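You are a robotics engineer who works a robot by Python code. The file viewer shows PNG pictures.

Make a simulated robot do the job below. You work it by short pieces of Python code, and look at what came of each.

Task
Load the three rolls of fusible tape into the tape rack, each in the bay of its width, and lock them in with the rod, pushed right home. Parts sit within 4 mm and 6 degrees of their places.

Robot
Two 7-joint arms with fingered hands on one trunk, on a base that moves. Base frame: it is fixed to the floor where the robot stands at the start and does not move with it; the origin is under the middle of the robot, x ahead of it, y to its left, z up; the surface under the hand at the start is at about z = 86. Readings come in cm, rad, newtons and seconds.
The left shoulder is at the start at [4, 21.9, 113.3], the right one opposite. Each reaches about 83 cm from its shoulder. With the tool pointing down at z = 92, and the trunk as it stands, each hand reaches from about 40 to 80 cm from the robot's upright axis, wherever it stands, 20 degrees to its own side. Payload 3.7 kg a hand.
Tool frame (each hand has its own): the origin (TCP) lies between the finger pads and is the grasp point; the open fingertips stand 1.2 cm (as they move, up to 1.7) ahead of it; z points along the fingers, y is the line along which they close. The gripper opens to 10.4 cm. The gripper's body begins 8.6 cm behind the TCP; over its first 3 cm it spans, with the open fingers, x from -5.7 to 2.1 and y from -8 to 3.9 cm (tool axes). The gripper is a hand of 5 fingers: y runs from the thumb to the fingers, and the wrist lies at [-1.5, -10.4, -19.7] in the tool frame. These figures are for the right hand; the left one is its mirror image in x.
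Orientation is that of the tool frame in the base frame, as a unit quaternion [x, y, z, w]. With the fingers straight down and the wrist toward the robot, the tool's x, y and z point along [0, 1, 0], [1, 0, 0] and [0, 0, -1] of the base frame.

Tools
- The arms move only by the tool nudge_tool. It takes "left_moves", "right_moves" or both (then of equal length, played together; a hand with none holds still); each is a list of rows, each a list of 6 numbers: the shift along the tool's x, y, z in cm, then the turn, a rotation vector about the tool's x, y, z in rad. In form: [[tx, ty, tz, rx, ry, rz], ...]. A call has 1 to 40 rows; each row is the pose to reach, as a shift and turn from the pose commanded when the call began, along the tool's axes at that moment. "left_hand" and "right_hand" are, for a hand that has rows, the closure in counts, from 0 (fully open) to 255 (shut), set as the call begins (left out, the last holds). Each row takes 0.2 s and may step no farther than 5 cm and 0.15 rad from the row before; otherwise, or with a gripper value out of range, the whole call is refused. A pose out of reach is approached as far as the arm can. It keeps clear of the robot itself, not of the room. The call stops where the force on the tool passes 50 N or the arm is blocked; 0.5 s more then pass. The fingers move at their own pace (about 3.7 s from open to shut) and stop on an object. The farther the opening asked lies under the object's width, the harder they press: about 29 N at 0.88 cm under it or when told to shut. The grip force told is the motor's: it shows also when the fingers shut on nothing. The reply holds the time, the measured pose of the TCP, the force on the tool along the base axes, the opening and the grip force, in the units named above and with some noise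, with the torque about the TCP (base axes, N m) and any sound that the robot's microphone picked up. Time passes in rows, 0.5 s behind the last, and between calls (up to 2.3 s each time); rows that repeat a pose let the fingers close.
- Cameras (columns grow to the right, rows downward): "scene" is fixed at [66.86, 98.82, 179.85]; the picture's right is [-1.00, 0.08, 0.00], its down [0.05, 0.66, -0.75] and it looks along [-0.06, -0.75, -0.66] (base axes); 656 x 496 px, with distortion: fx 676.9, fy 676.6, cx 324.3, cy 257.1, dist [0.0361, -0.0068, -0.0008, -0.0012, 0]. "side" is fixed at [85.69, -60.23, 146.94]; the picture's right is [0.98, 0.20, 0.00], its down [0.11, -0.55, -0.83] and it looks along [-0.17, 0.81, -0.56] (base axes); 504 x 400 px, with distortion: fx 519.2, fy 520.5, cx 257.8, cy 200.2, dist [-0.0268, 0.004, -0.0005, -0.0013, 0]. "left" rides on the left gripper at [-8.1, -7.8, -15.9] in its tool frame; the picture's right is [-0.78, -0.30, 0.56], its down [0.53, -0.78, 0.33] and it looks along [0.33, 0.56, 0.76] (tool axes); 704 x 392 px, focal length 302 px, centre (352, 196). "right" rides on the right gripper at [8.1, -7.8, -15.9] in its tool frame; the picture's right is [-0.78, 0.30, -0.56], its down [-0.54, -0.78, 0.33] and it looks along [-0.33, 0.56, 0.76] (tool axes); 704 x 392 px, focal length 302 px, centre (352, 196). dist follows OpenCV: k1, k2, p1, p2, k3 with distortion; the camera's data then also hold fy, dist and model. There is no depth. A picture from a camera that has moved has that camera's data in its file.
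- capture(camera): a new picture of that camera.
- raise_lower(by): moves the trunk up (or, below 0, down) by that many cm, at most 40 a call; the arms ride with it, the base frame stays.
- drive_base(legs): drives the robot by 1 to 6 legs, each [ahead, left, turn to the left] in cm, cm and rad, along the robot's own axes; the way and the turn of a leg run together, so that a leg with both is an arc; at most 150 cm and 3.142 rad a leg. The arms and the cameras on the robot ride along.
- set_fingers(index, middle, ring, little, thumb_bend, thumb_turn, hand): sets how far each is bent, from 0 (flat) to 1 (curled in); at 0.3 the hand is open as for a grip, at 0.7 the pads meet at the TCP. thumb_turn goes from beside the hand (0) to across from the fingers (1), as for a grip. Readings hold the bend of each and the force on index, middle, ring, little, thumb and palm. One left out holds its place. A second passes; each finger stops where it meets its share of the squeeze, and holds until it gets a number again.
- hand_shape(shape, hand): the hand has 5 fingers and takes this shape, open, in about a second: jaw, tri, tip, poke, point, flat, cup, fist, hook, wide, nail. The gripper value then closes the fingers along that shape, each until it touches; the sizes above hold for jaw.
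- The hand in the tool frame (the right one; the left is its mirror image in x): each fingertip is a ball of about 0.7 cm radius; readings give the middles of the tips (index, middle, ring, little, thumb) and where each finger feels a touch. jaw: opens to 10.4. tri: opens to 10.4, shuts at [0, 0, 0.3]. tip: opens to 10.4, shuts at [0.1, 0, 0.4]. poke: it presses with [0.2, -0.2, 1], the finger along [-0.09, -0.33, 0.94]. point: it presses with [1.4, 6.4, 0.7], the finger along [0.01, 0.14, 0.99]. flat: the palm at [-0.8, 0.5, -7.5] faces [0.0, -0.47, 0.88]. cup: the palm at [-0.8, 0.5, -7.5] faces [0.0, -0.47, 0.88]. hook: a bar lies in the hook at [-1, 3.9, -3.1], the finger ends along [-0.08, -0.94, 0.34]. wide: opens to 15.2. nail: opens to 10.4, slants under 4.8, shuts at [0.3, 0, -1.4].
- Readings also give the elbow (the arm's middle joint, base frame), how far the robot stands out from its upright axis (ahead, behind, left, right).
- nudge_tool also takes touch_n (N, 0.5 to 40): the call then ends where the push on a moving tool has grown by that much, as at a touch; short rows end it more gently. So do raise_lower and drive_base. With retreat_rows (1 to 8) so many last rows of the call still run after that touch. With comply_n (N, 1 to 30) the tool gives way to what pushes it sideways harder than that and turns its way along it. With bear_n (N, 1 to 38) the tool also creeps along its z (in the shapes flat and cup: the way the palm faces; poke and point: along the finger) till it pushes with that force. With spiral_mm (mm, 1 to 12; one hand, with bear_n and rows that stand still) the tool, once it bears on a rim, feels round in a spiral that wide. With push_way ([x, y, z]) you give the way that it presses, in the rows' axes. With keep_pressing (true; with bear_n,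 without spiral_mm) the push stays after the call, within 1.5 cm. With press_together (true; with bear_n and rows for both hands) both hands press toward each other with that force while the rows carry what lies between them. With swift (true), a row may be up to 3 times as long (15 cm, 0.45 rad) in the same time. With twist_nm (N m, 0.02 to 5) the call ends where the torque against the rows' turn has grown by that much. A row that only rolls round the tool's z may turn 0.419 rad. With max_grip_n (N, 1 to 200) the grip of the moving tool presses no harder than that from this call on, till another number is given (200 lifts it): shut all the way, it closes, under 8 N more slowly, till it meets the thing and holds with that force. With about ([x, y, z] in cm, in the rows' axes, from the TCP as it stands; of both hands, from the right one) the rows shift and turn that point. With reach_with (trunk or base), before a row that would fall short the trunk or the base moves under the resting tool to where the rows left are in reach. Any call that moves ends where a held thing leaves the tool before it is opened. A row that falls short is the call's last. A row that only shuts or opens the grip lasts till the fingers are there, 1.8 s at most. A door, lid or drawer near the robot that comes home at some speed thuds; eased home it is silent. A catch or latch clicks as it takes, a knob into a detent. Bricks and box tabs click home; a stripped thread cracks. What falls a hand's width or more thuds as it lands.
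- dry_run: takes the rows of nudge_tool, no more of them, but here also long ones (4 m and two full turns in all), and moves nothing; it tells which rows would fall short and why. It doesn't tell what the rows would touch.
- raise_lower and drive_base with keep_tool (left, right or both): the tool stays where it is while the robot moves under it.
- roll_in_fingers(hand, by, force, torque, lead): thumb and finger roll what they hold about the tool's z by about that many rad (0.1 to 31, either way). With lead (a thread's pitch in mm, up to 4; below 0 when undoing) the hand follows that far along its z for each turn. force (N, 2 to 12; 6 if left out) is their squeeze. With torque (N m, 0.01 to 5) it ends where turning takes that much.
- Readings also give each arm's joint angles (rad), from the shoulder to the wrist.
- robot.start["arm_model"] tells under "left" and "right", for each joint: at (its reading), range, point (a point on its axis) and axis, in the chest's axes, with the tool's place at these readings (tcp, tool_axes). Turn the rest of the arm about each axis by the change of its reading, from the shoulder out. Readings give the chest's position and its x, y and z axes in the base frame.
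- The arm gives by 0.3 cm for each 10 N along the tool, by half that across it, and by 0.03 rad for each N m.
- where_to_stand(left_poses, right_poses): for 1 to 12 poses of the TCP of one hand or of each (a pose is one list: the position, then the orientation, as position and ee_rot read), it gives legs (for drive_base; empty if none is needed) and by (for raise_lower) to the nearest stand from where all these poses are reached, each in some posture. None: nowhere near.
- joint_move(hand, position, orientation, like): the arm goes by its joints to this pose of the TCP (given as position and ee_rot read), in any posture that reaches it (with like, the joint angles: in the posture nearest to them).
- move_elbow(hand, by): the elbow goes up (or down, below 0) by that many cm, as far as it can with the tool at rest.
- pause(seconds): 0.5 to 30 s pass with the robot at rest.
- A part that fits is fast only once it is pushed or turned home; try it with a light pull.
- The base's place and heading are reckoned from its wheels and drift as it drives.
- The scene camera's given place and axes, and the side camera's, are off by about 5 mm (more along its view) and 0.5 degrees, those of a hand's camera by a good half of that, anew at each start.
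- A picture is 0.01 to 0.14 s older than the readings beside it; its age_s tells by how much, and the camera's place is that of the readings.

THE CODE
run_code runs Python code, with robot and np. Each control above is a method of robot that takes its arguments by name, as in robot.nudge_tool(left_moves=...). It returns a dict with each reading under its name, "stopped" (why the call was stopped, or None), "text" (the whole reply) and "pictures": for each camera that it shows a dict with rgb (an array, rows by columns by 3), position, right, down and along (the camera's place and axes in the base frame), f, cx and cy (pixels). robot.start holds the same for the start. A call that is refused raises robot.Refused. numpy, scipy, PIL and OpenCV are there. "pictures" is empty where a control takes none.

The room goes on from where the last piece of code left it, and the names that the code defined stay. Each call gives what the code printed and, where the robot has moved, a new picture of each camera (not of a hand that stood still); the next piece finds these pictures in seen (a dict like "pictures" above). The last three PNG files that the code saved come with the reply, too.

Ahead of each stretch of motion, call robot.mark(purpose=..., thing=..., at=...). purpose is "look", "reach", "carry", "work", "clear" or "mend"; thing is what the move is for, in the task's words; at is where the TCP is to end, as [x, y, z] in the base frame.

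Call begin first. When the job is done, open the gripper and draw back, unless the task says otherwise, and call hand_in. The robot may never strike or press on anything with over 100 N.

Request:
begin()

```text
The code runs in /workdir/runs/start0.
t: 0.0
left_position: [44.33, 27.05, 111.28]
left_ee_rot: [0.708, 0.707, -0.001, -0.001]
left_wrist_force: [-0.5, 0.9, 0.0]
left_moment: [-0.01, 0.01, 0.0]
left_gripper_width: 10.37
left_finger_force: 0.1
left_shape: jaw
left_bend: [0.3, 0.3, 0.3, 0.3, 0.3, 0.97]
left_finger forces: [0.0, 0.0, 0.0, 0.0, 0.1, 0.0]
left_fingertips: [[-0.55, 5.85, 0.22], [1.1, 5.88, 0.48], [2.74, 6.02, 0.03], [4.31, 5.7, -1.84], [-0.08, -5.86, 0.21]]
left_joint angles: [1.37, 0.958, -0.63, 2.047, 1.241, -1.929, 0.806]
left_elbow: [23.03, 47.35, 110.93]
right_position: [57.94, -18.08, 112.53]
right_ee_rot: [0.707, 0.707, 0.0, -0.001]
right_wrist_force: [-0.1, 0.7, 0.5]
right_moment: [-0.02, -0.05, 0.01]
right_gripper_width: 10.37
right_finger_force: 0.0
right_shape: jaw
right_bend: [0.3, 0.3, 0.3, 0.3, 0.3, 0.97]
right_finger forces: [0.0, 0.1, 0.0, 0.0, 0.0, 0.1]
right_fingertips: [[0.54, 5.83, 0.28], [-1.05, 5.87, 0.35], [-2.78, 5.9, 0.0], [-4.28, 5.63, -1.96], [0.02, -5.93, 0.17]]
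right_joint angles: [1.599, 0.567, -0.958, 1.503, -2.107, 1.752, -2.417]
right_elbow: [31.34, -37.76, 115.15]
trunk travel left (down, up): [-37.0, 10.1]
robot x, y, heading: [-0.15, -0.02, -0.0]
stands out: [65.6, 36.2, 55.2, 45.4]
chest position: [0.27, 0.07, 113.29]
chest axes: [[1.0, 0.0, -0.0023], [0.0, 1.0, -0.0006], [0.0023, 0.0006, 1.0]]
at 0 s; pictures: scene, right, left, side
```

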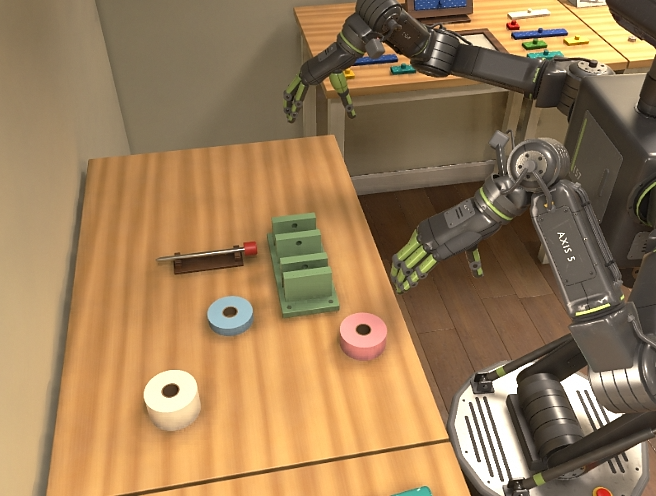

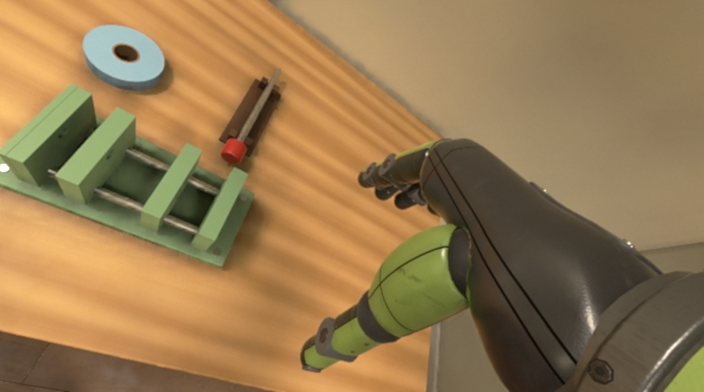

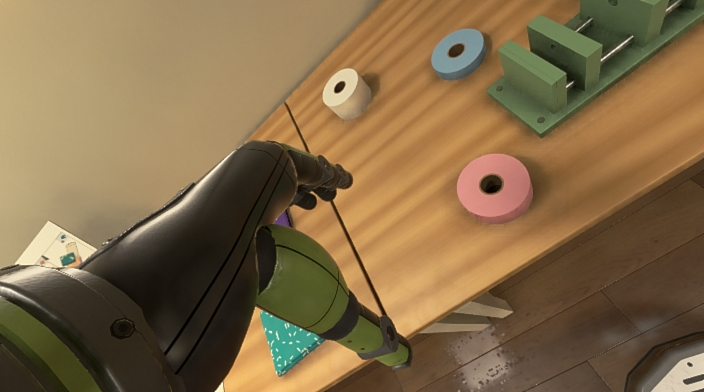

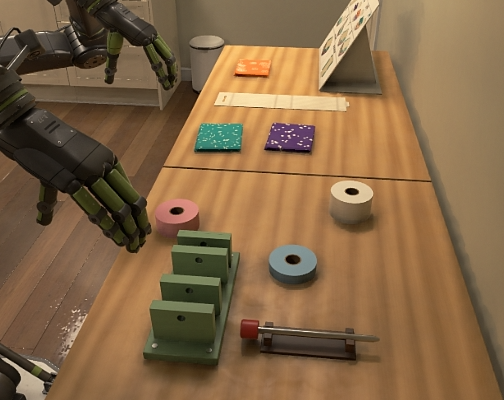

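```python
from PIL import Image
import cv2, pickle
S=robot.start
print(S.keys())
P0=S['pictures']
for k,v in P0.items():
    print(k,{a:(b if a!='rgb' else b.shape) for a,b in v.items()})
def crop(p,box,s,name):
    im=Image.fromarray(p['rgb']).crop(box).resize(((box[2]-box[0])*s,(box[3]-box[1])*s),Image.BICUBIC); im.save(name)
crop(P0['scene'],(130,190,410,450),4,'a.png')
crop(P0['side'],(120,160,400,380),4,'b.png')
crop(P0['right'],(0,0,320,290),4,'c.png')
print(S['arm_model'])
```

```text
dict_keys(['stopped', 'text', 't', 'left_position', 'left_ee_rot', 'left_wrist_force', 'left_moment', 'left_gripper_width', 'left_finger_force', 'left_shape', 'left_bend', 'left_finger forces', 'left_fingertips', 'left_joint angles', 'left_elbow', 'right_position', 'right_ee_rot', 'right_wrist_force', 'right_moment', 'right_gripper_width', 'right_finger_force', 'right_shape', 'right_bend', 'right_finger forces', 'right_fingertips', 'right_joint angles', 'right_elbow', 'trunk travel left (down, up)', 'robot x, y, heading', 'stands out', 'chest position', 'chest axes', 'pictures', 'arm_model'])
scene {'position': array([ 66.86,  98.82, 179.85]), 'right': array([-0.9967,  0.0814,  0.    ]), 'down': array([ 0.0541,  0.6616, -0.7479]), 'along': array([-0.0609, -0.7455, -0.6638]), 'f': 676.9, 'cx': 324.3, 'cy': 257.1, 'fy': 676.6, 'dist': array([ 0.0361, -0.0068, -0.0008, -0.0012,  0.    ]), 'model': 'radial', 'age_s': 0.079, 'rgb': (496, 656, 3)}
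right {'position': array([ 50.17,  -9.96, 128.42]), 'right': array([ 0.297 , -0.7753,  0.5574]), 'down': array([-0.7773, -0.5354, -0.3304]), 'along': array([ 0.5546, -0.3352, -0.7616]), 'f': 301.7, 'cx': 352.0, 'cy': 196.0, 'age_s': 0.035, 'rgb': (392, 704, 3)}
left {'position': array([ 36.61,  19.08, 127.23]), 'right': array([-0.2986, -0.7758, -0.5559]), 'down': array([-0.7767,  0.5359, -0.3308]), 'along': array([ 0.5546,  0.333 , -0.7626]), 'f': 301.7, 'cx': 352.0, 'cy': 196.0, 'age_s': 0.041, 'rgb': (392, 704, 3)}
side {'position': array([ 85.69, -60.23, 146.94]), 'right': array([0.9797, 0.2006, 0.    ]), 'down': array([ 0.112 , -0.5468, -0.8297]), 'along': array([-0.1664,  0.8129, -0.5582]), 'f': 519.2, 'cx': 257.8, 'cy': 200.2, 'fy': 520.5, 'dist': array([-0.0268,  0.004 , -0.0005, -0.0013,  0.    ]), 'model': 'radial', 'age_s': 0.041, 'rgb': (400, 504, 3)}
{'left': {'at': [1.36921, 0.95906, -0.63006, 2.04797, 1.2411, -1.92911, 0.80634], 'range': [[-1.15192, 2.96706], [-0.40143, 2.56563], [-2.56563, 2.56563], [0.03491, 2.51327], [-2.86234, 2.86234], [-2.00713, 2.00713], [-3.00197, 3.00197]], 'point': [[3.74, 15.0, 0.08], [3.74, 21.85, 0.08], [9.1, 29.64, -1.0], [22.86, 47.14, -2.12], [27.29, 41.94, 4.6], [33.33, 28.47, 17.95], [36.66, 28.47, 13.57]], 'axis': [[0.0, -1.0, -0.0006], [0.198, -0.0005, 0.9802], [-0.5629, -0.8187, 0.1132], [0.5318, -0.4637, -0.7087], [-0.3035, 0.6769, -0.6706], [-0.5759, -0.691, -0.4368], [-0.6044, 0.0001, 0.7967]], 'slides': [False, False, False, False, False, False, False], 'tcp': [43.84, 26.97, -1.74], 'tool_axes': [[0.0013, 1.0, 0.0008], [1.0, -0.0013, 0.0033], [0.0033, 0.0008, -1.0]]}, 'right': {'at': [1.5989, 0.56706, -0.95836, 1.50308, -2.10626, 1.75161, -2.41658], 'range': [[-1.15192, 2.96706], [-0.40143, 2.56563], [-2.56563, 2.56563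], [0.03491, 2.51327], [-2.86234, 2.86234], [-2.00713, 2.00713], [-3.00197, 3.00197]], 'point': [[3.74, -15.13, 0.06], [3.74, -21.98, 0.06], [11.76, -27.09, 0.3], [31.33, -37.63, 2.04], [37.43, -32.69, 7.52], [46.95, -19.71, 19.24], [50.27, -19.7, 14.86]], 'axis': [[0.0, -1.0, -0.0006], [0.0304, 0.0006, -0.9995], [0.8431, -0.5371, 0.0253], [-0.3335, -0.4854, 0.8082], [0.4778, 0.652, 0.5887], [-0.5288, 0.7486, -0.3999], [0.6041, 0.001, -0.7969]], 'slides': [False, False, False, False, False, False, False], 'tcp': [57.45, -18.19, -0.45], 'tool_axes': [[-0.0004, 1.0, 0.0009], [1.0, 0.0004, 0.0029], [0.0029, 0.0009, -1.0]]}}
at 0 s; pictures: a.png, b.png, c.png
```

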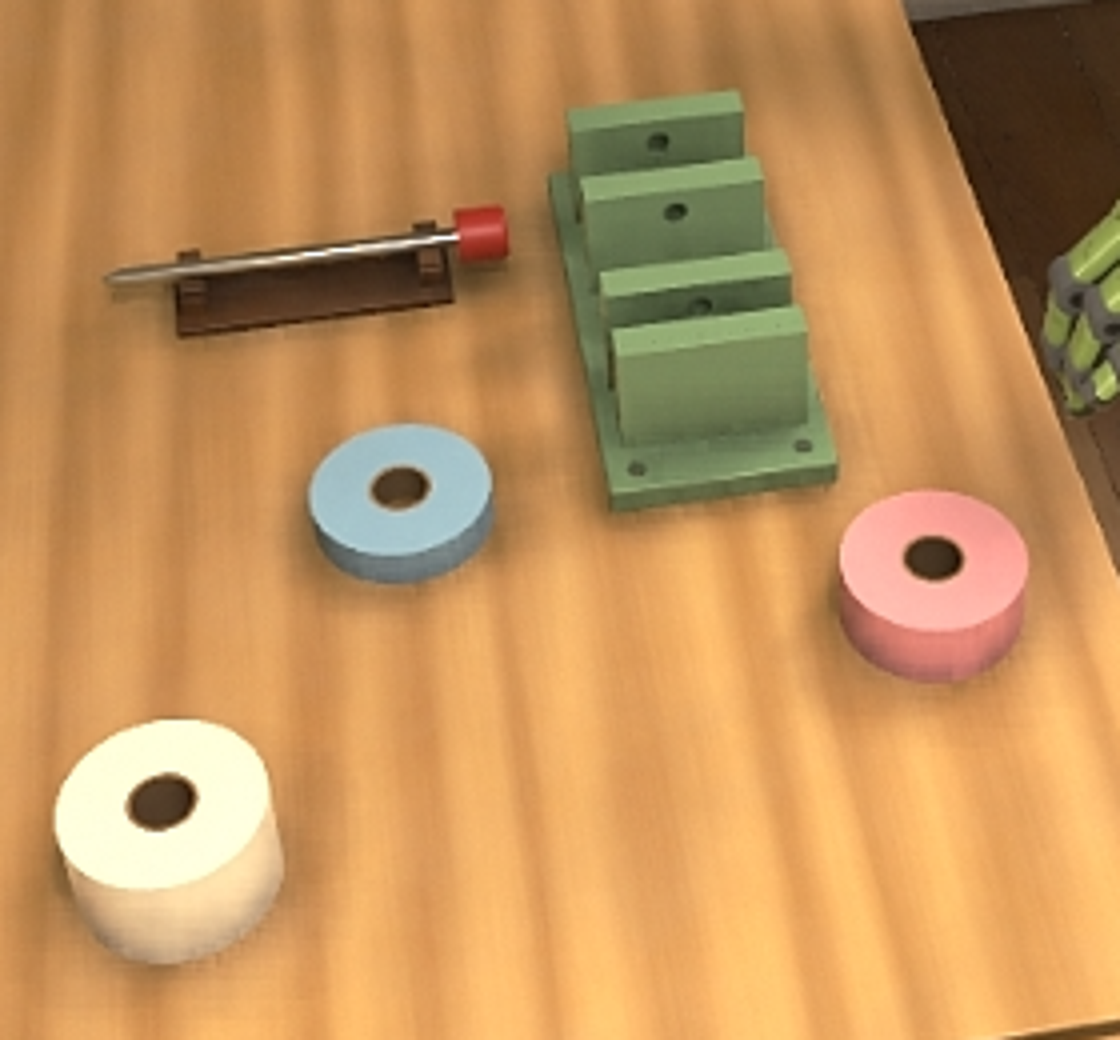

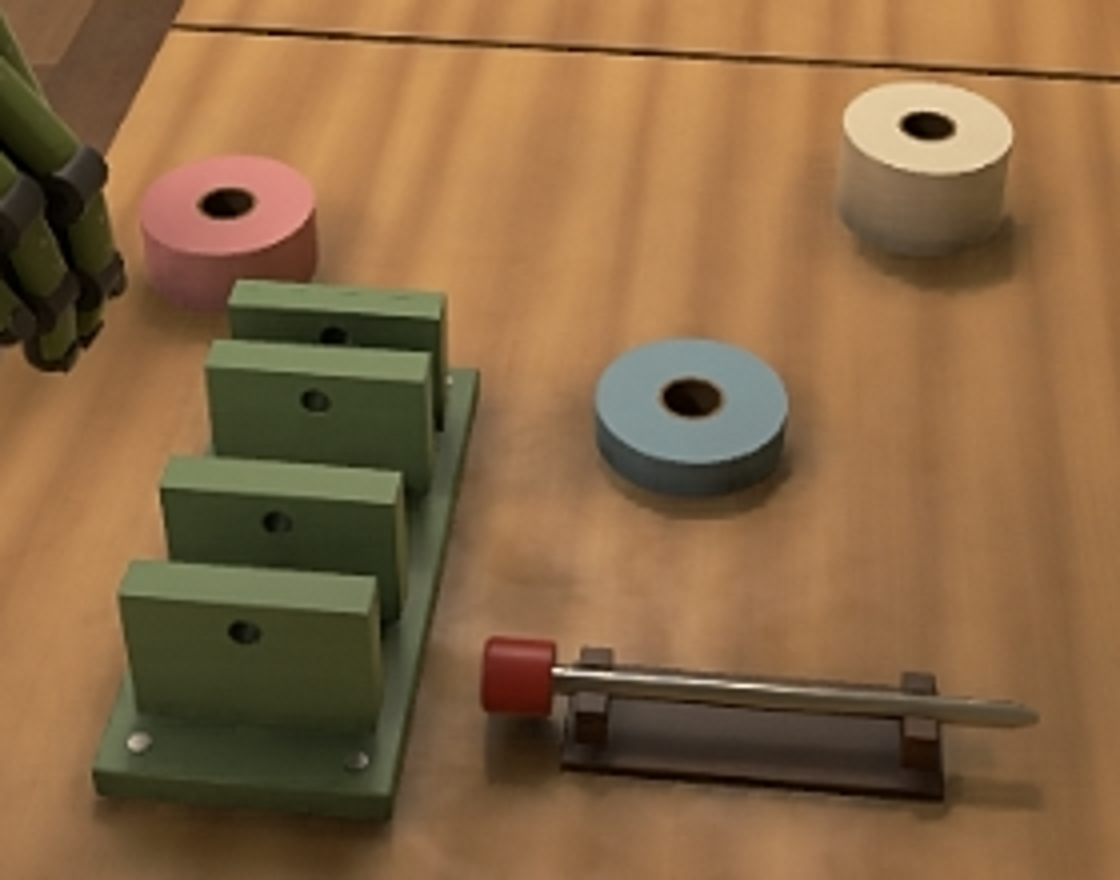

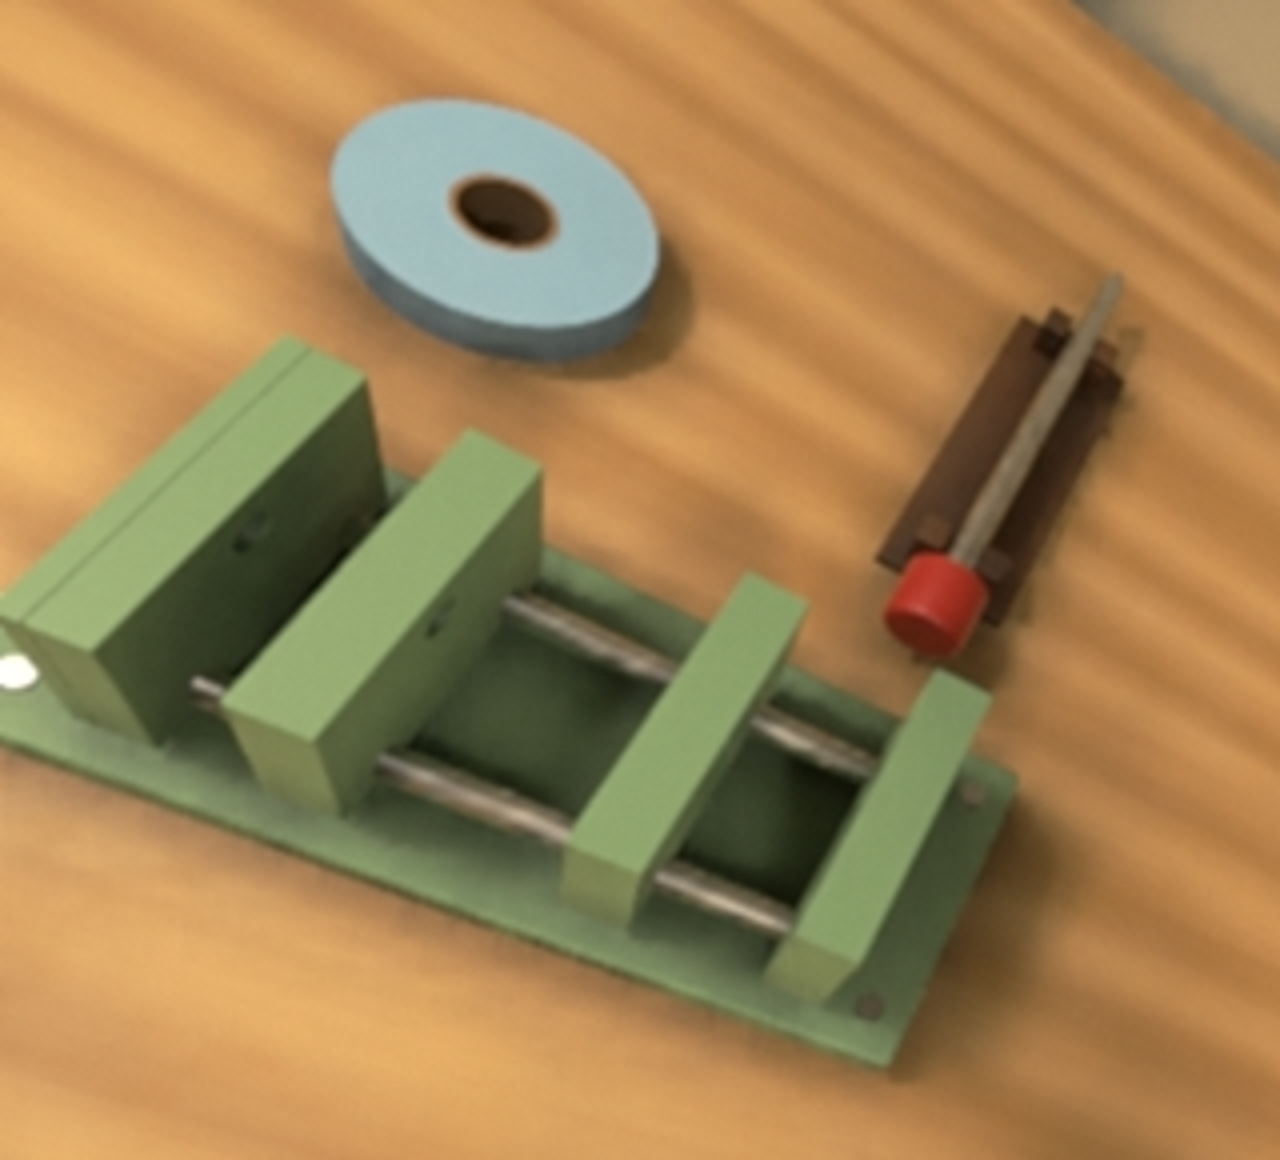

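```python
def avg(cam,n=6):
    ps=[robot.capture(camera=cam)['pictures'][cam] for i in range(n)]
    p=dict(ps[-1]); p['rgb']=np.mean([q['rgb'].astype(float) for q in ps],0).round().astype(np.uint8)
    for k in ['position','right','down','along']:
        p[k]=np.mean([q[k] for q in ps],0)
    return p
A0={c:avg(c) for c in ['scene','side','left','right']}
for c in A0: print(c,[A0[c][k] for k in ['position','right','down','along']])
crop(A0['left'],(420,0,704,240),4,'a.png')
crop(A0['scene'],(255,200,355,330),9,'b.png')
crop(A0['side'],(135,220,255,375),8,'c.png')
```

```text
scene [array([ 66.86,  98.82, 179.85]), array([-0.9967,  0.0814,  0.    ]), array([ 0.0541,  0.6616, -0.7479]), array([-0.0609, -0.7455, -0.6638])]
side [array([ 85.69, -60.23, 146.94]), array([0.9797, 0.2006, 0.    ]), array([ 0.112 , -0.5468, -0.8297]), array([-0.1664,  0.8129, -0.5582])]
left [array([ 36.61,  19.08, 127.23]), array([-0.2986, -0.7758, -0.5559]), array([-0.7767,  0.5359, -0.3308]), array([ 0.5546,  0.333 , -0.7626])]
right [array([ 50.17,  -9.96, 128.42]), array([ 0.297 , -0.7753,  0.5574]), array([-0.7773, -0.5354, -0.3304]), array([ 0.5546, -0.3352, -0.7616])]
at 0 s; pictures: a.png, b.png, c.png
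```

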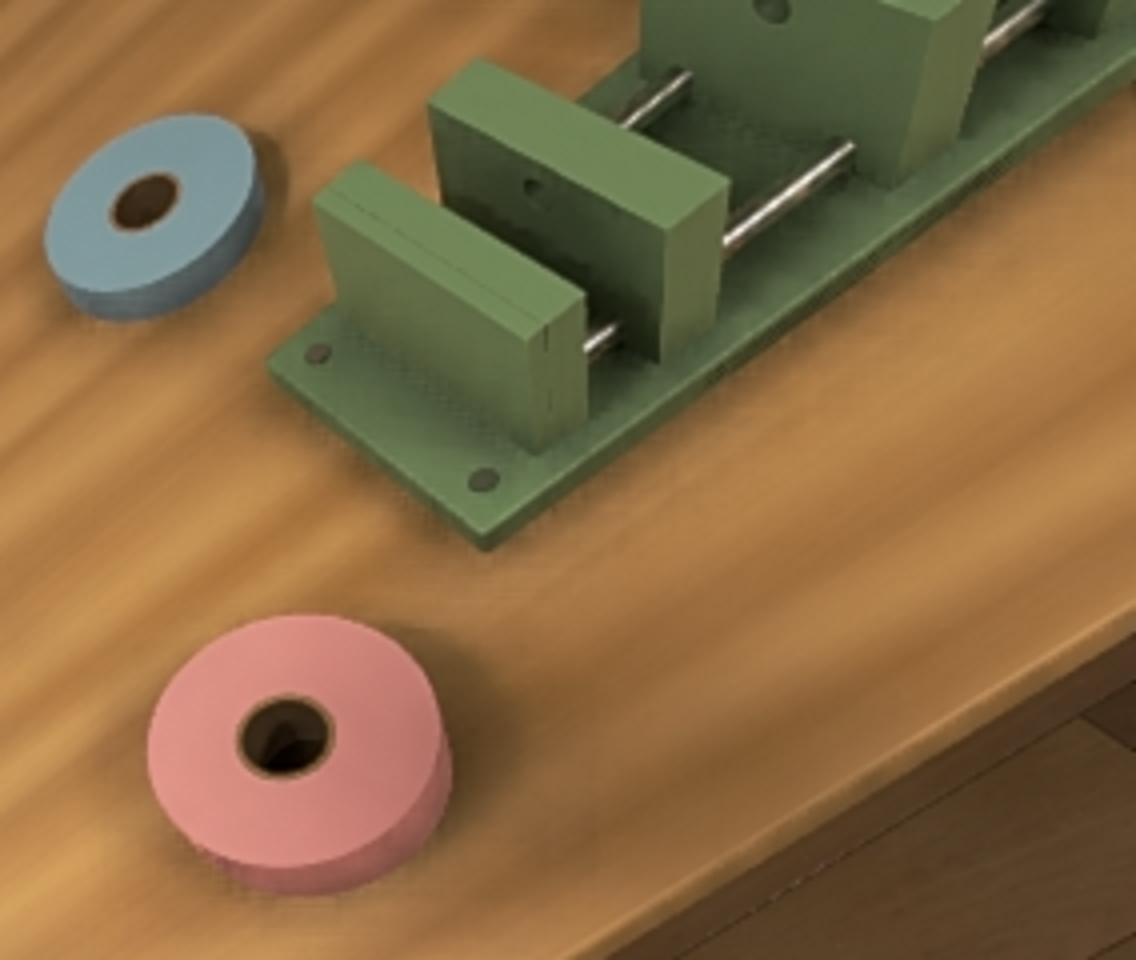

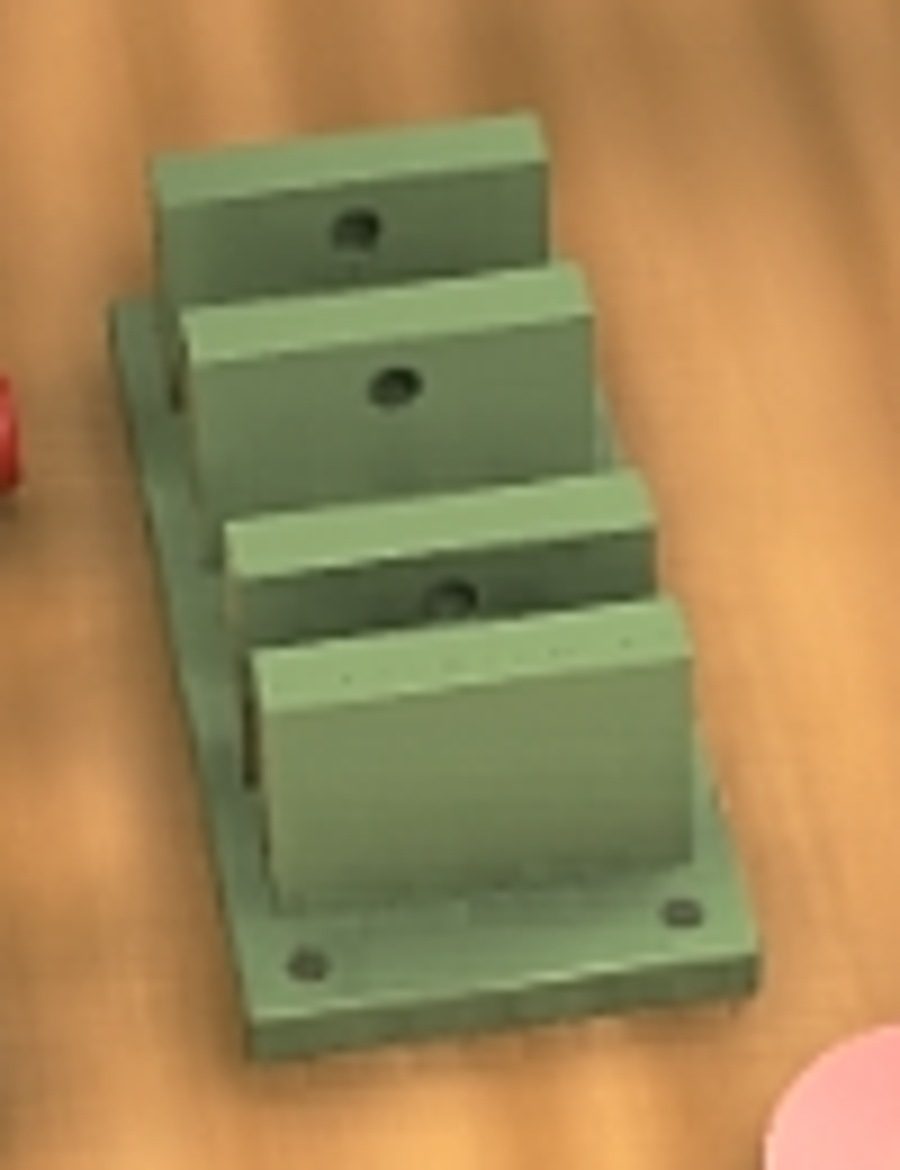

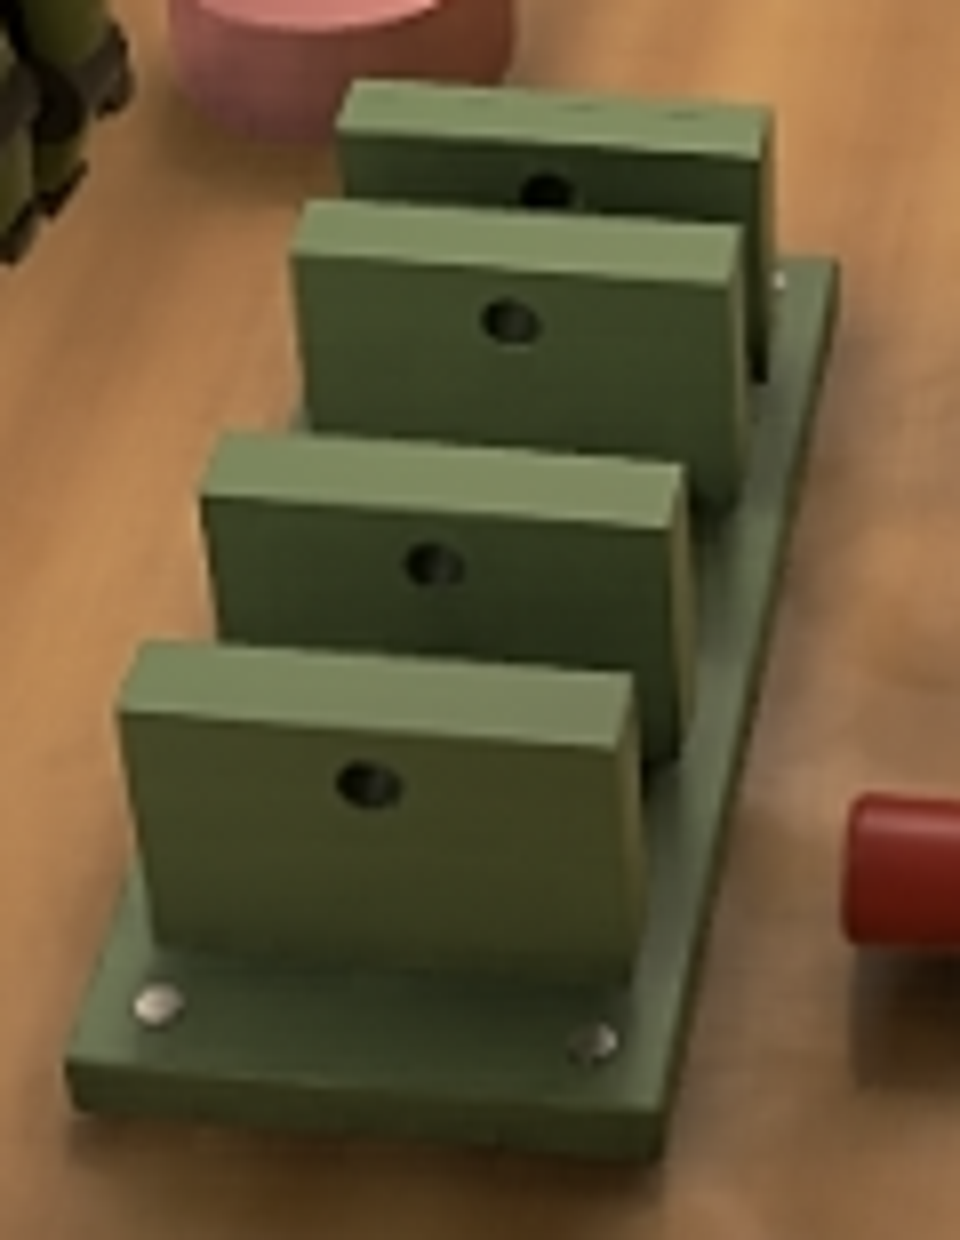

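```python
from scipy.spatial.transform import Rotation as Ro
from scipy.optimize import least_squares
def camR(p): 
    M=np.array([p['right'],p['down'],p['along']],float)
    U,_,V=np.linalg.svd(M); return U@V
def proj(p,X,d=None):
    X=np.atleast_2d(X).astype(float); R=camR(p); c=np.array(p['position'],float)
    Y=(X-c)@R.T
    if d is not None: Y=Ro.from_rotvec(d[3:]).apply(Y-d[:3])
    x=Y[:,0]/Y[:,2]; y=Y[:,1]/Y[:,2]
    if 'dist' in p:
        k1,k2,p1,p2,k3=p['dist']; r2=x*x+y*y; k=1+k1*r2+k2*r2*r2
        x,y=x*k+2*p1*x*y+p2*(r2+2*x*x), y*k+p1*(r2+2*y*y)+2*p2*x*y
    return np.c_[p['f']*x+p['cx'],p.get('fy',p['f'])*y+p['cy']]
def ray(p,uv,d=None):
    K=np.array([[p['f'],0,p['cx']],[0,p.get('fy',p['f']),p['cy']],[0,0,1]])
    n=cv2.undistortPoints(np.array([[uv]],float),K,np.array(p.get('dist',np.zeros(5))))[0,0]
    v=np.array([n[0],n[1],1.]); R=camR(p); c=np.array(p['position'],float)
    if d is not None: v=Ro.from_rotvec(d[3:]).inv().apply(v); c=c+R.T@d[:3]
    v=R.T@v; return c,v/np.linalg.norm(v)
def onz(p,uv,z,d=None):
    c,v=ray(p,uv,d); return c+v*(z-c[2])/v[2]
obs=[]
def add(cam,o,s,L):
    for k,(X,Y) in L: obs.append((cam,k,np.array([o[0]+X/s,o[1]+Y/s])))
W=lambda i,sy,sx:('W',i,sy,sx)
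add('scene',(255,200),9,[(W(0,0,1),(152,160)),(W(0,0,-1),(538,113)),(W(0,1,1),(162,207)),(W(0,1,-1),(548,160)),
(W(1,0,1),(182,314)),(W(1,0,-1),(580,263)),(W(1,1,1),(194,365)),(W(1,1,-1),(593,312)),
(W(2,0,1),(224,524)),(W(2,0,-1),(639,470)),(W(2,1,1),(236,579)),(W(2,1,-1),(655,522)),
(W(3,0,1),(250,654)),(W(3,0,-1),(675,596)),(W(3,1,1),(264,713)),(W(3,1,-1),(692,652)),
(('B',1,1,1),(247,1020)),(('B',1,1,-1),(760,950)),(('B',1,0,1),(107,303)),(('B',0,1,1),(250,1062)),(('B',0,1,-1),(758,992)),
(('H',0,1),(356,230)),(('H',1,1),(395,387)),(('H',2,1),(452,598)),(('P','s11'),(308,965)),(('P','s1m'),(683,913))])
add('side',(135,220),8,[(W(0,0,-1),(118,708)),(W(0,0,1),(620,746)),(W(0,1,-1),(143,641)),(W(0,1,1),(634,676)),
(W(1,0,-1),(199,494)),(W(1,0,1),(672,527)),(W(1,1,-1),(220,432)),(W(1,1,1),(684,465)),
(W(2,0,-1),(290,252)),(W(2,0,1),(730,281)),(W(2,1,-1),(309,200)),(W(2,1,1),(741,227)),
(W(3,0,-1),(336,129)),(W(3,0,1),(762,157)),(W(3,1,-1),(354,81)),(W(3,1,1),(772,107)),
(('B',1,0,-1),(65,1060)),(('B',1,0,1),(667,1110)),(('B',1,1,1),(838,260)),(('B',0,0,-1),(72,1110)),(('B',0,0,1),(662,1162)),
(('H',0,0),(369,784)),(('H',1,0),(435,565)),(('H',2,0),(511,321)),(('H',3,0),(547,192)),(('P','s0m'),(157,1003)),(('P','s01'),(592,1042))])
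add('right',(0,0),4,[(W(3,1,1),(288,337)),(W(3,0,1),(364,377)),(W(3,0,-1),(92,652)),
(W(2,1,1),(471,428)),(W(2,0,1),(543,468)),(W(2,0,-1),(316,742)),(W(2,1,-1),(222,703)),
(W(1,1,1),(750,572)),(W(1,0,1),(807,603)),(W(1,0,-1),(641,873)),(W(1,1,-1),(567,843)),
(W(0,1,1),(941,669)),(W(0,0,1),(992,697)),(W(0,0,-1),(858,962)),(W(0,1,-1),(796,935)),
(('B',1,0,1),(1018,776)),(('B',1,0,-1),(888,1065)),(('P','s01'),(971,794)),(('P','s0m'),(869,1006)),(('P','s1m'),(15,672)),
(('P','blue'),(504,212)),(('P','tip'),(1118,274))])
add('left',(420,0),4,[(W(3,1,1),(314,203)),(W(3,0,1),(360,160)),(W(3,0,-1),(585,294)),(W(3,1,-1),(528,340)),
(W(2,1,1),(428,103)),(W(2,0,1),(478,59)),(W(2,0,-1),(730,181)),(W(2,1,-1),(667,230)),(W(1,1,-1),(935,20)),
(('B',1,1,1),(267,362)),(('B',1,1,-1),(485,537)),(('P','s11'),(317,353)),(('P','s1m'),(483,480)),(('P','blue'),(145,202)),(('P','pink'),(286,737))])
add('left',(0,0),1,[(('P','white'),(340,87.5))])
add('scene',(130,190),4,[(('P','blue'),(400,487)),(('P','pink'),(933,558)),(('P','white'),(162,801)),(('P','tip'),(105,279))])
add('side',(120,160),4,[(('P','blue'),(692,398)),(('P','pink'),(226,203)),(('P','white'),(928,126)),(('P','tip'),(1039,716))])
names=['s11','s1m','s01','s0m','blue','pink','white','tip']
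cams=['scene','side','left','right']
def unpack(x):
    r=dict(o=x[0:2],th=x[2],s=np.r_[0,x[3:10]],hw=x[10],zt=x[11],zh=x[12],bs=x[13:15],bw=x[15],zb=x[16:18])
    pts={n:x[18+3*i:21+3*i] for i,n in enumerate(names)}
    k=18+3*len(names)
    D={c:x[k+6*i:k+6*i+6] for i,c in enumerate(cams)}
    return r,pts,D
def rk(r,b,s,z):
    th=r['th']; return np.array([r['o'][0]+b*np.cos(th)-s*np.sin(th), r['o'][1]+b*np.sin(th)+s*np.cos(th), z])
def pt(k,r,pts):
    if k[0]=='W': return rk(r,k[3]*r['hw'],r['s'][2*k[1]+k[2]],r['zt'])
    if k[0]=='B': return rk(r,k[3]*r['bw'],r['bs'][k[2]],r['zb'][k[1]])
    if k[0]=='H': return rk(r,0,r['s'][2*k[1]+k[2]],r['zh'])
    return pts[k[1]]
def res(x):
    r,pts,D=unpack(x); e=[]
    for c,k,uv in obs: e+=list((proj(A0[c],pt(k,r,pts),D[c])[0]-uv)/0.4)
    for c in cams:
        f=1 if c in('scene','side') else 0.55
        e+=list(D[c][:3]/(np.array([.3,.3,.5])*f))+list(D[c][3:]/(0.006*f))
    return np.array(e)
x0=np.r_[64,-5,0,2,6,8,14,16,19,21,4,93,92,-3,24,5,86,87,np.tile([65,10,88],len(names)),np.zeros(24)]
so=least_squares(res,x0); r,pts,D=unpack(so.x)
np.set_printoptions(precision=3,suppress=True,linewidth=160)
print(r);print(pts);print(D); print(np.sqrt(np.mean(so.fun**2)))
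sd=np.sqrt(np.diag(np.linalg.inv(so.jac.T@so.jac))); print(sd[:18])
```

```text
{'o': array([ 64.566, -11.583]), 'th': np.float64(0.10536275023197553), 's': array([ 0.   ,  1.69 ,  5.613,  7.322, 12.697, 14.466, 16.838, 18.549]), 'hw': np.float64(4.485433224504097), 'zt': np.float64(93.55750985404183), 'zh': np.float64(92.18282944283523), 'bs': array([-2.656, 21.216]), 'bw': np.float64(5.466035569784454), 'zb': array([85.93 , 87.253])}
{'s11': array([66.503,  8.765, 87.485]), 's1m': array([58.508,  7.931, 87.481]), 's01': array([ 68.658, -12.551,  87.453]), 's0m': array([ 60.689, -13.393,  87.516]), 'blue': array([77.581,  9.472, 87.946]), 'pink': array([53.473, 17.351, 89.399]), 'white': array([86.399, 29.138, 90.892]), 'tip': array([92.736, -6.048, 88.274])}
{'scene': array([ 0.073, -0.108,  0.033,  0.001,  0.003, -0.002]), 'side': array([-0.032,  0.052, -0.144, -0.005,  0.002,  0.005]), 'left': array([-0.078, -0.017, -0.186, -0.001,  0.002, -0.002]), 'right': array([-0.07 ,  0.007,  0.279,  0.004,  0.001,  0.002])}
0.5108702943555049
[0.151 0.145 0.002 0.035 0.039 0.041 0.053 0.058 0.065 0.07  0.017 0.197 0.205 0.04  0.082 0.026 0.223 0.217]
at 0 s; pictures: none, as the robot has not moved
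```

```python
def bil(img,uv):
    from scipy.ndimage import map_coordinates
    return np.stack([map_coordinates(img[...,c].astype(float),[uv[...,1]-0.5,uv[...,0]-0.5],order=1,mode='nearest') for c in range(3)],-1)
# roll rim points
for n,L in dict(blue=[('scene',(130,190),[(309,495),(493,485),(405,424),(398,556)]),('side',(120,160),[(596,400),(789,404),(692,339),(692,465)]),('right',(0,0),[(331,180),(659,245),(445,99),(550,328)])],
                pink=[('scene',(130,190),[(839,558),(1028,562),(930,491),(935,630)]),('left',(420,0),[(148,750),(442,735),(305,615),(290,867)])],
                white=[('scene',(130,190),[(55,815),(271,790),(175,719),(150,889)]),('side',(120,160),[(843,122),(1013,133),(925,83),(930,174)])]).items():
    for c,o,Q in L:
        print(n,c,[round(np.linalg.norm(onz(A0[c],(o[0]+X/4,o[1]+Y/4),pts[n][2],D[c])-pts[n]),2) for X,Y in Q])
crop(A0['side'],(230,305,390,375),8,'a.png')
crop(A0['scene'],(150,230,270,285),10,'b.png')
crop(A0['right'],(200,55,300,175),9,'c.png')
```

```text
blue scene [np.float64(4.21), np.float64(4.35), np.float64(4.14), np.float64(4.39)]
blue side [np.float64(4.25), np.float64(4.21), np.float64(4.06), np.float64(4.42)]
blue right [np.float64(4.22), np.float64(4.28), np.float64(4.26), np.float64(4.29)]
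pink scene [np.float64(4.22), np.float64(4.26), np.float64(4.13), np.float64(4.24)]
pink left [np.float64(4.25), np.float64(4.23), np.float64(4.21), np.float64(4.23)]
white scene [np.float64(4.21), np.float64(4.36), np.float64(4.19), np.float64(4.27)]
white side [np.float64(4.24), np.float64(4.21), np.float64(4.12), np.float64(4.34)]
at 0 s; pictures: a.png, b.png, c.png
```

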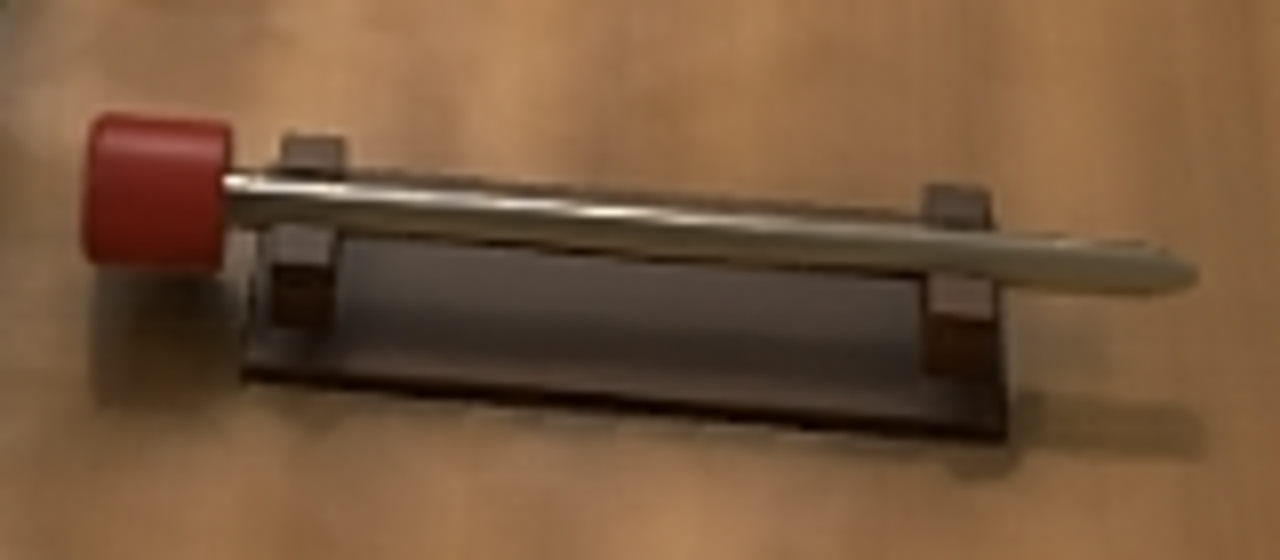

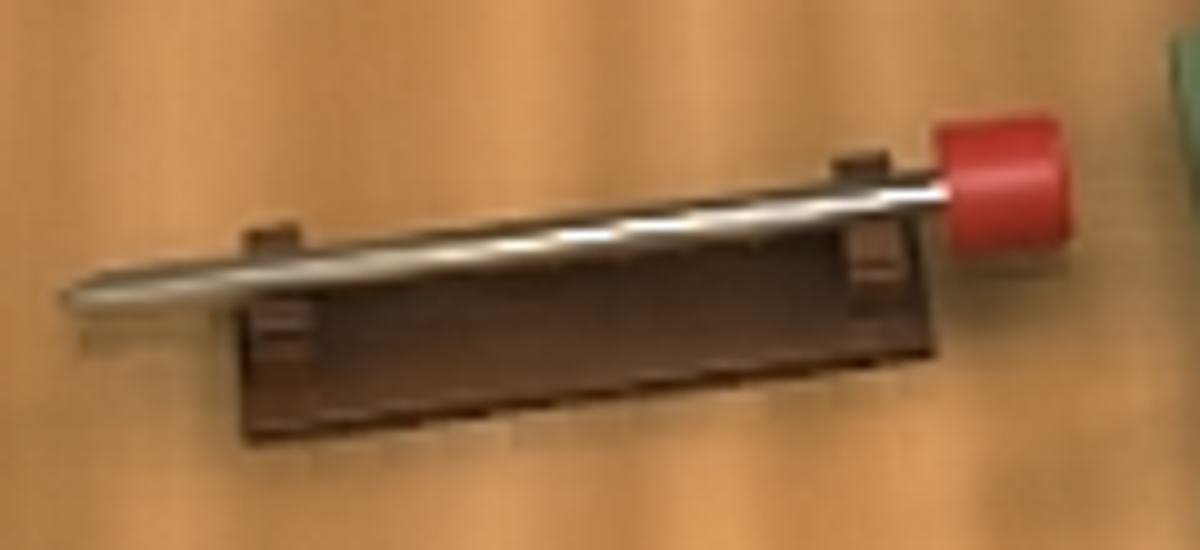

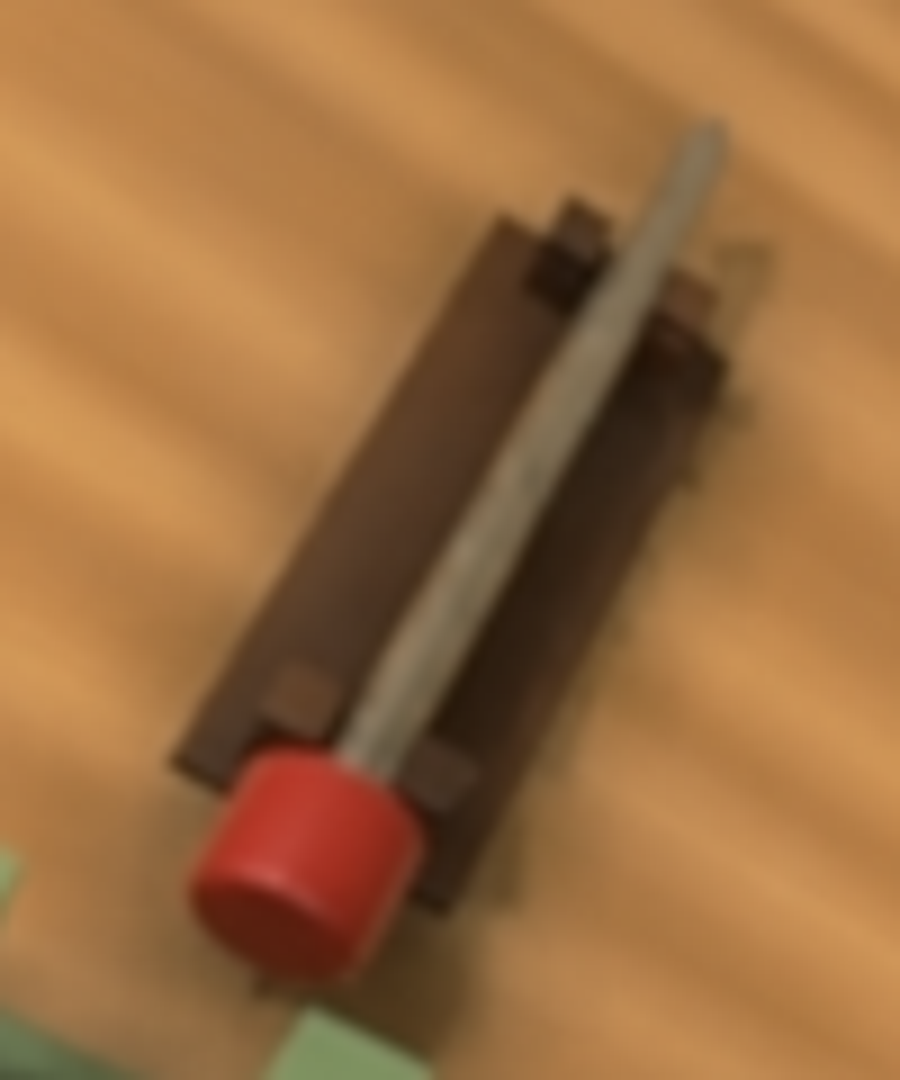

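```python
def tri(L):
    Am=np.zeros((3,3));b=np.zeros(3)
    for c,v in L:
        M=np.eye(3)-np.outer(v,v); Am+=M; b+=M@c
    X=np.linalg.solve(Am,b); return X,[round(np.linalg.norm((np.eye(3)-np.outer(v,v))@(X-c)),2) for c,v in L]
rs=lambda X,Y:ray(A0['side'],(230+X/8,305+Y/8),D['side'])
rc=lambda X,Y:ray(A0['scene'],(150+X/10,230+Y/10),D['scene'])
rr=lambda X,Y:ray(A0['right'],(200+X/9,55+Y/9),D['right'])
tip=tri([rs(1199,272),rc(58,297),rr(713,120)]); kb=tri([rs(88,188),rc(1066,177),rr(272,924)]); kf=tri([rs(226,198),rc(942,190)])
print(tip,kb,kf)
print('knob dia',np.linalg.norm(tri([rs(160,116),rs(160,116.1)+()])[0]) if 0 else 152/8/520*np.dot(kf[0]-A0['side']['position'],A0['side']['along']),'rod',55/8/520*np.dot(kf[0]-A0['side']['position'],A0['side']['along']))
def torack(X,r=r):
    th=r['th']; d=np.array(X[:2])-r['o']; return np.array([d[0]*np.cos(th)+d[1]*np.sin(th),-d[0]*np.sin(th)+d[1]*np.cos(th),X[2]])
ax=np.array([-np.sin(r['th']),np.cos(r['th']),0]); bx=np.array([np.cos(r['th']),np.sin(r['th']),0])
def ons(c,uv,s):
    o,v=ray(A0[c],uv,D[c]); t=(rk(r,0,s,0)-o)@ax/(v@ax); return torack(o+t*v)
print(ons('left',(420+690/4,78/4),r['s'][3]),ons('left',(420+853/4,150/4),r['s'][3]),ons('left',(420+620/4,330/4),r['s'][5]))
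for z in [88.5,89]: print([torack(onz(A0['right'],(X/4,Y/4),z,D['right'])) for X,Y in [(600,643),(480,797),(720,900),(810,740)]])
print('hole',ons('side',(135+336/8,220+782/8),0),ons('side',(135+403/8,220+786/8),0))
print('core',onz(A0['left'],(420+243/4,740/4),89.4,D['left']),onz(A0['left'],(420+329/4,734/4),89.4,D['left']))
for uv in [(335,135),(449,440),(90,159),(52,490)]: print(onz(A0['scene'],uv,86,D['scene']))
for X,Y in [(243,378),(1008,438)]: print(onz(A0['side'],(230+X/8,305+Y/8),86,D['side']))
print(tri([rs(302,246),rc(861,160),rr(437,775)]),tri([rs(313,152),rc(872,241),rr(303,698)]))
```

```text
(array([92.772, -6.021, 88.275]), [np.float64(0.04), np.float64(0.05), np.float64(0.05)]) (array([72.486, -8.181, 88.251]), [np.float64(0.11), np.float64(0.04), np.float64(0.11)]) (array([74.999, -7.951, 88.238]), [np.float64(0.03), np.float64(0.03)])
knob dia 2.8150545663734055 rod 1.0186052707272188
[ 2.549  7.322 88.345] [-3.081  7.322 88.318] [-2.96  14.466 88.01 ]
[array([ 2.775, 10.171, 88.5  ]), array([-2.819, 10.331, 88.5  ]), array([-2.98 ,  3.818, 88.5  ]), array([ 2.804,  3.878, 88.5  ])]
[array([ 2.563, 10.082, 89.   ]), array([-2.96, 10.24, 89.  ]), array([-3.119,  3.809, 89.   ]), array([ 2.592,  3.868, 89.   ])]
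hole [-0.663  0.    92.138] [ 0.553  0.    92.173]
core [54.141 18.43  89.4  ] [52.84  16.308 89.4  ]
[ 51.876 -54.189  86.   ]
[42.271 38.966 86.   ]
[113.502 -47.975  86.   ]
[103.378  42.333  86.   ]
[ 75.76  -10.162  86.   ]
[89.67  -8.648 86.   ]
(array([76.621, -8.866, 88.337]), [np.float64(0.04), np.float64(0.09), np.float64(0.06)]) (array([76.401, -6.503, 88.238]), [np.float64(0.06), np.float64(0.05), np.float64(0.02)])
at 0 s; pictures: none, as the robot has not moved
```

```python
crop(A0['scene'],(380,120,560,300),6,'a.png')
crop(A0['side'],(0,0,190,260),5,'b.png')
crop(A0['scene'],(275,0,425,130),7,'c.png')
```

```text
at 0 s; pictures: a.png, b.png, c.png
```

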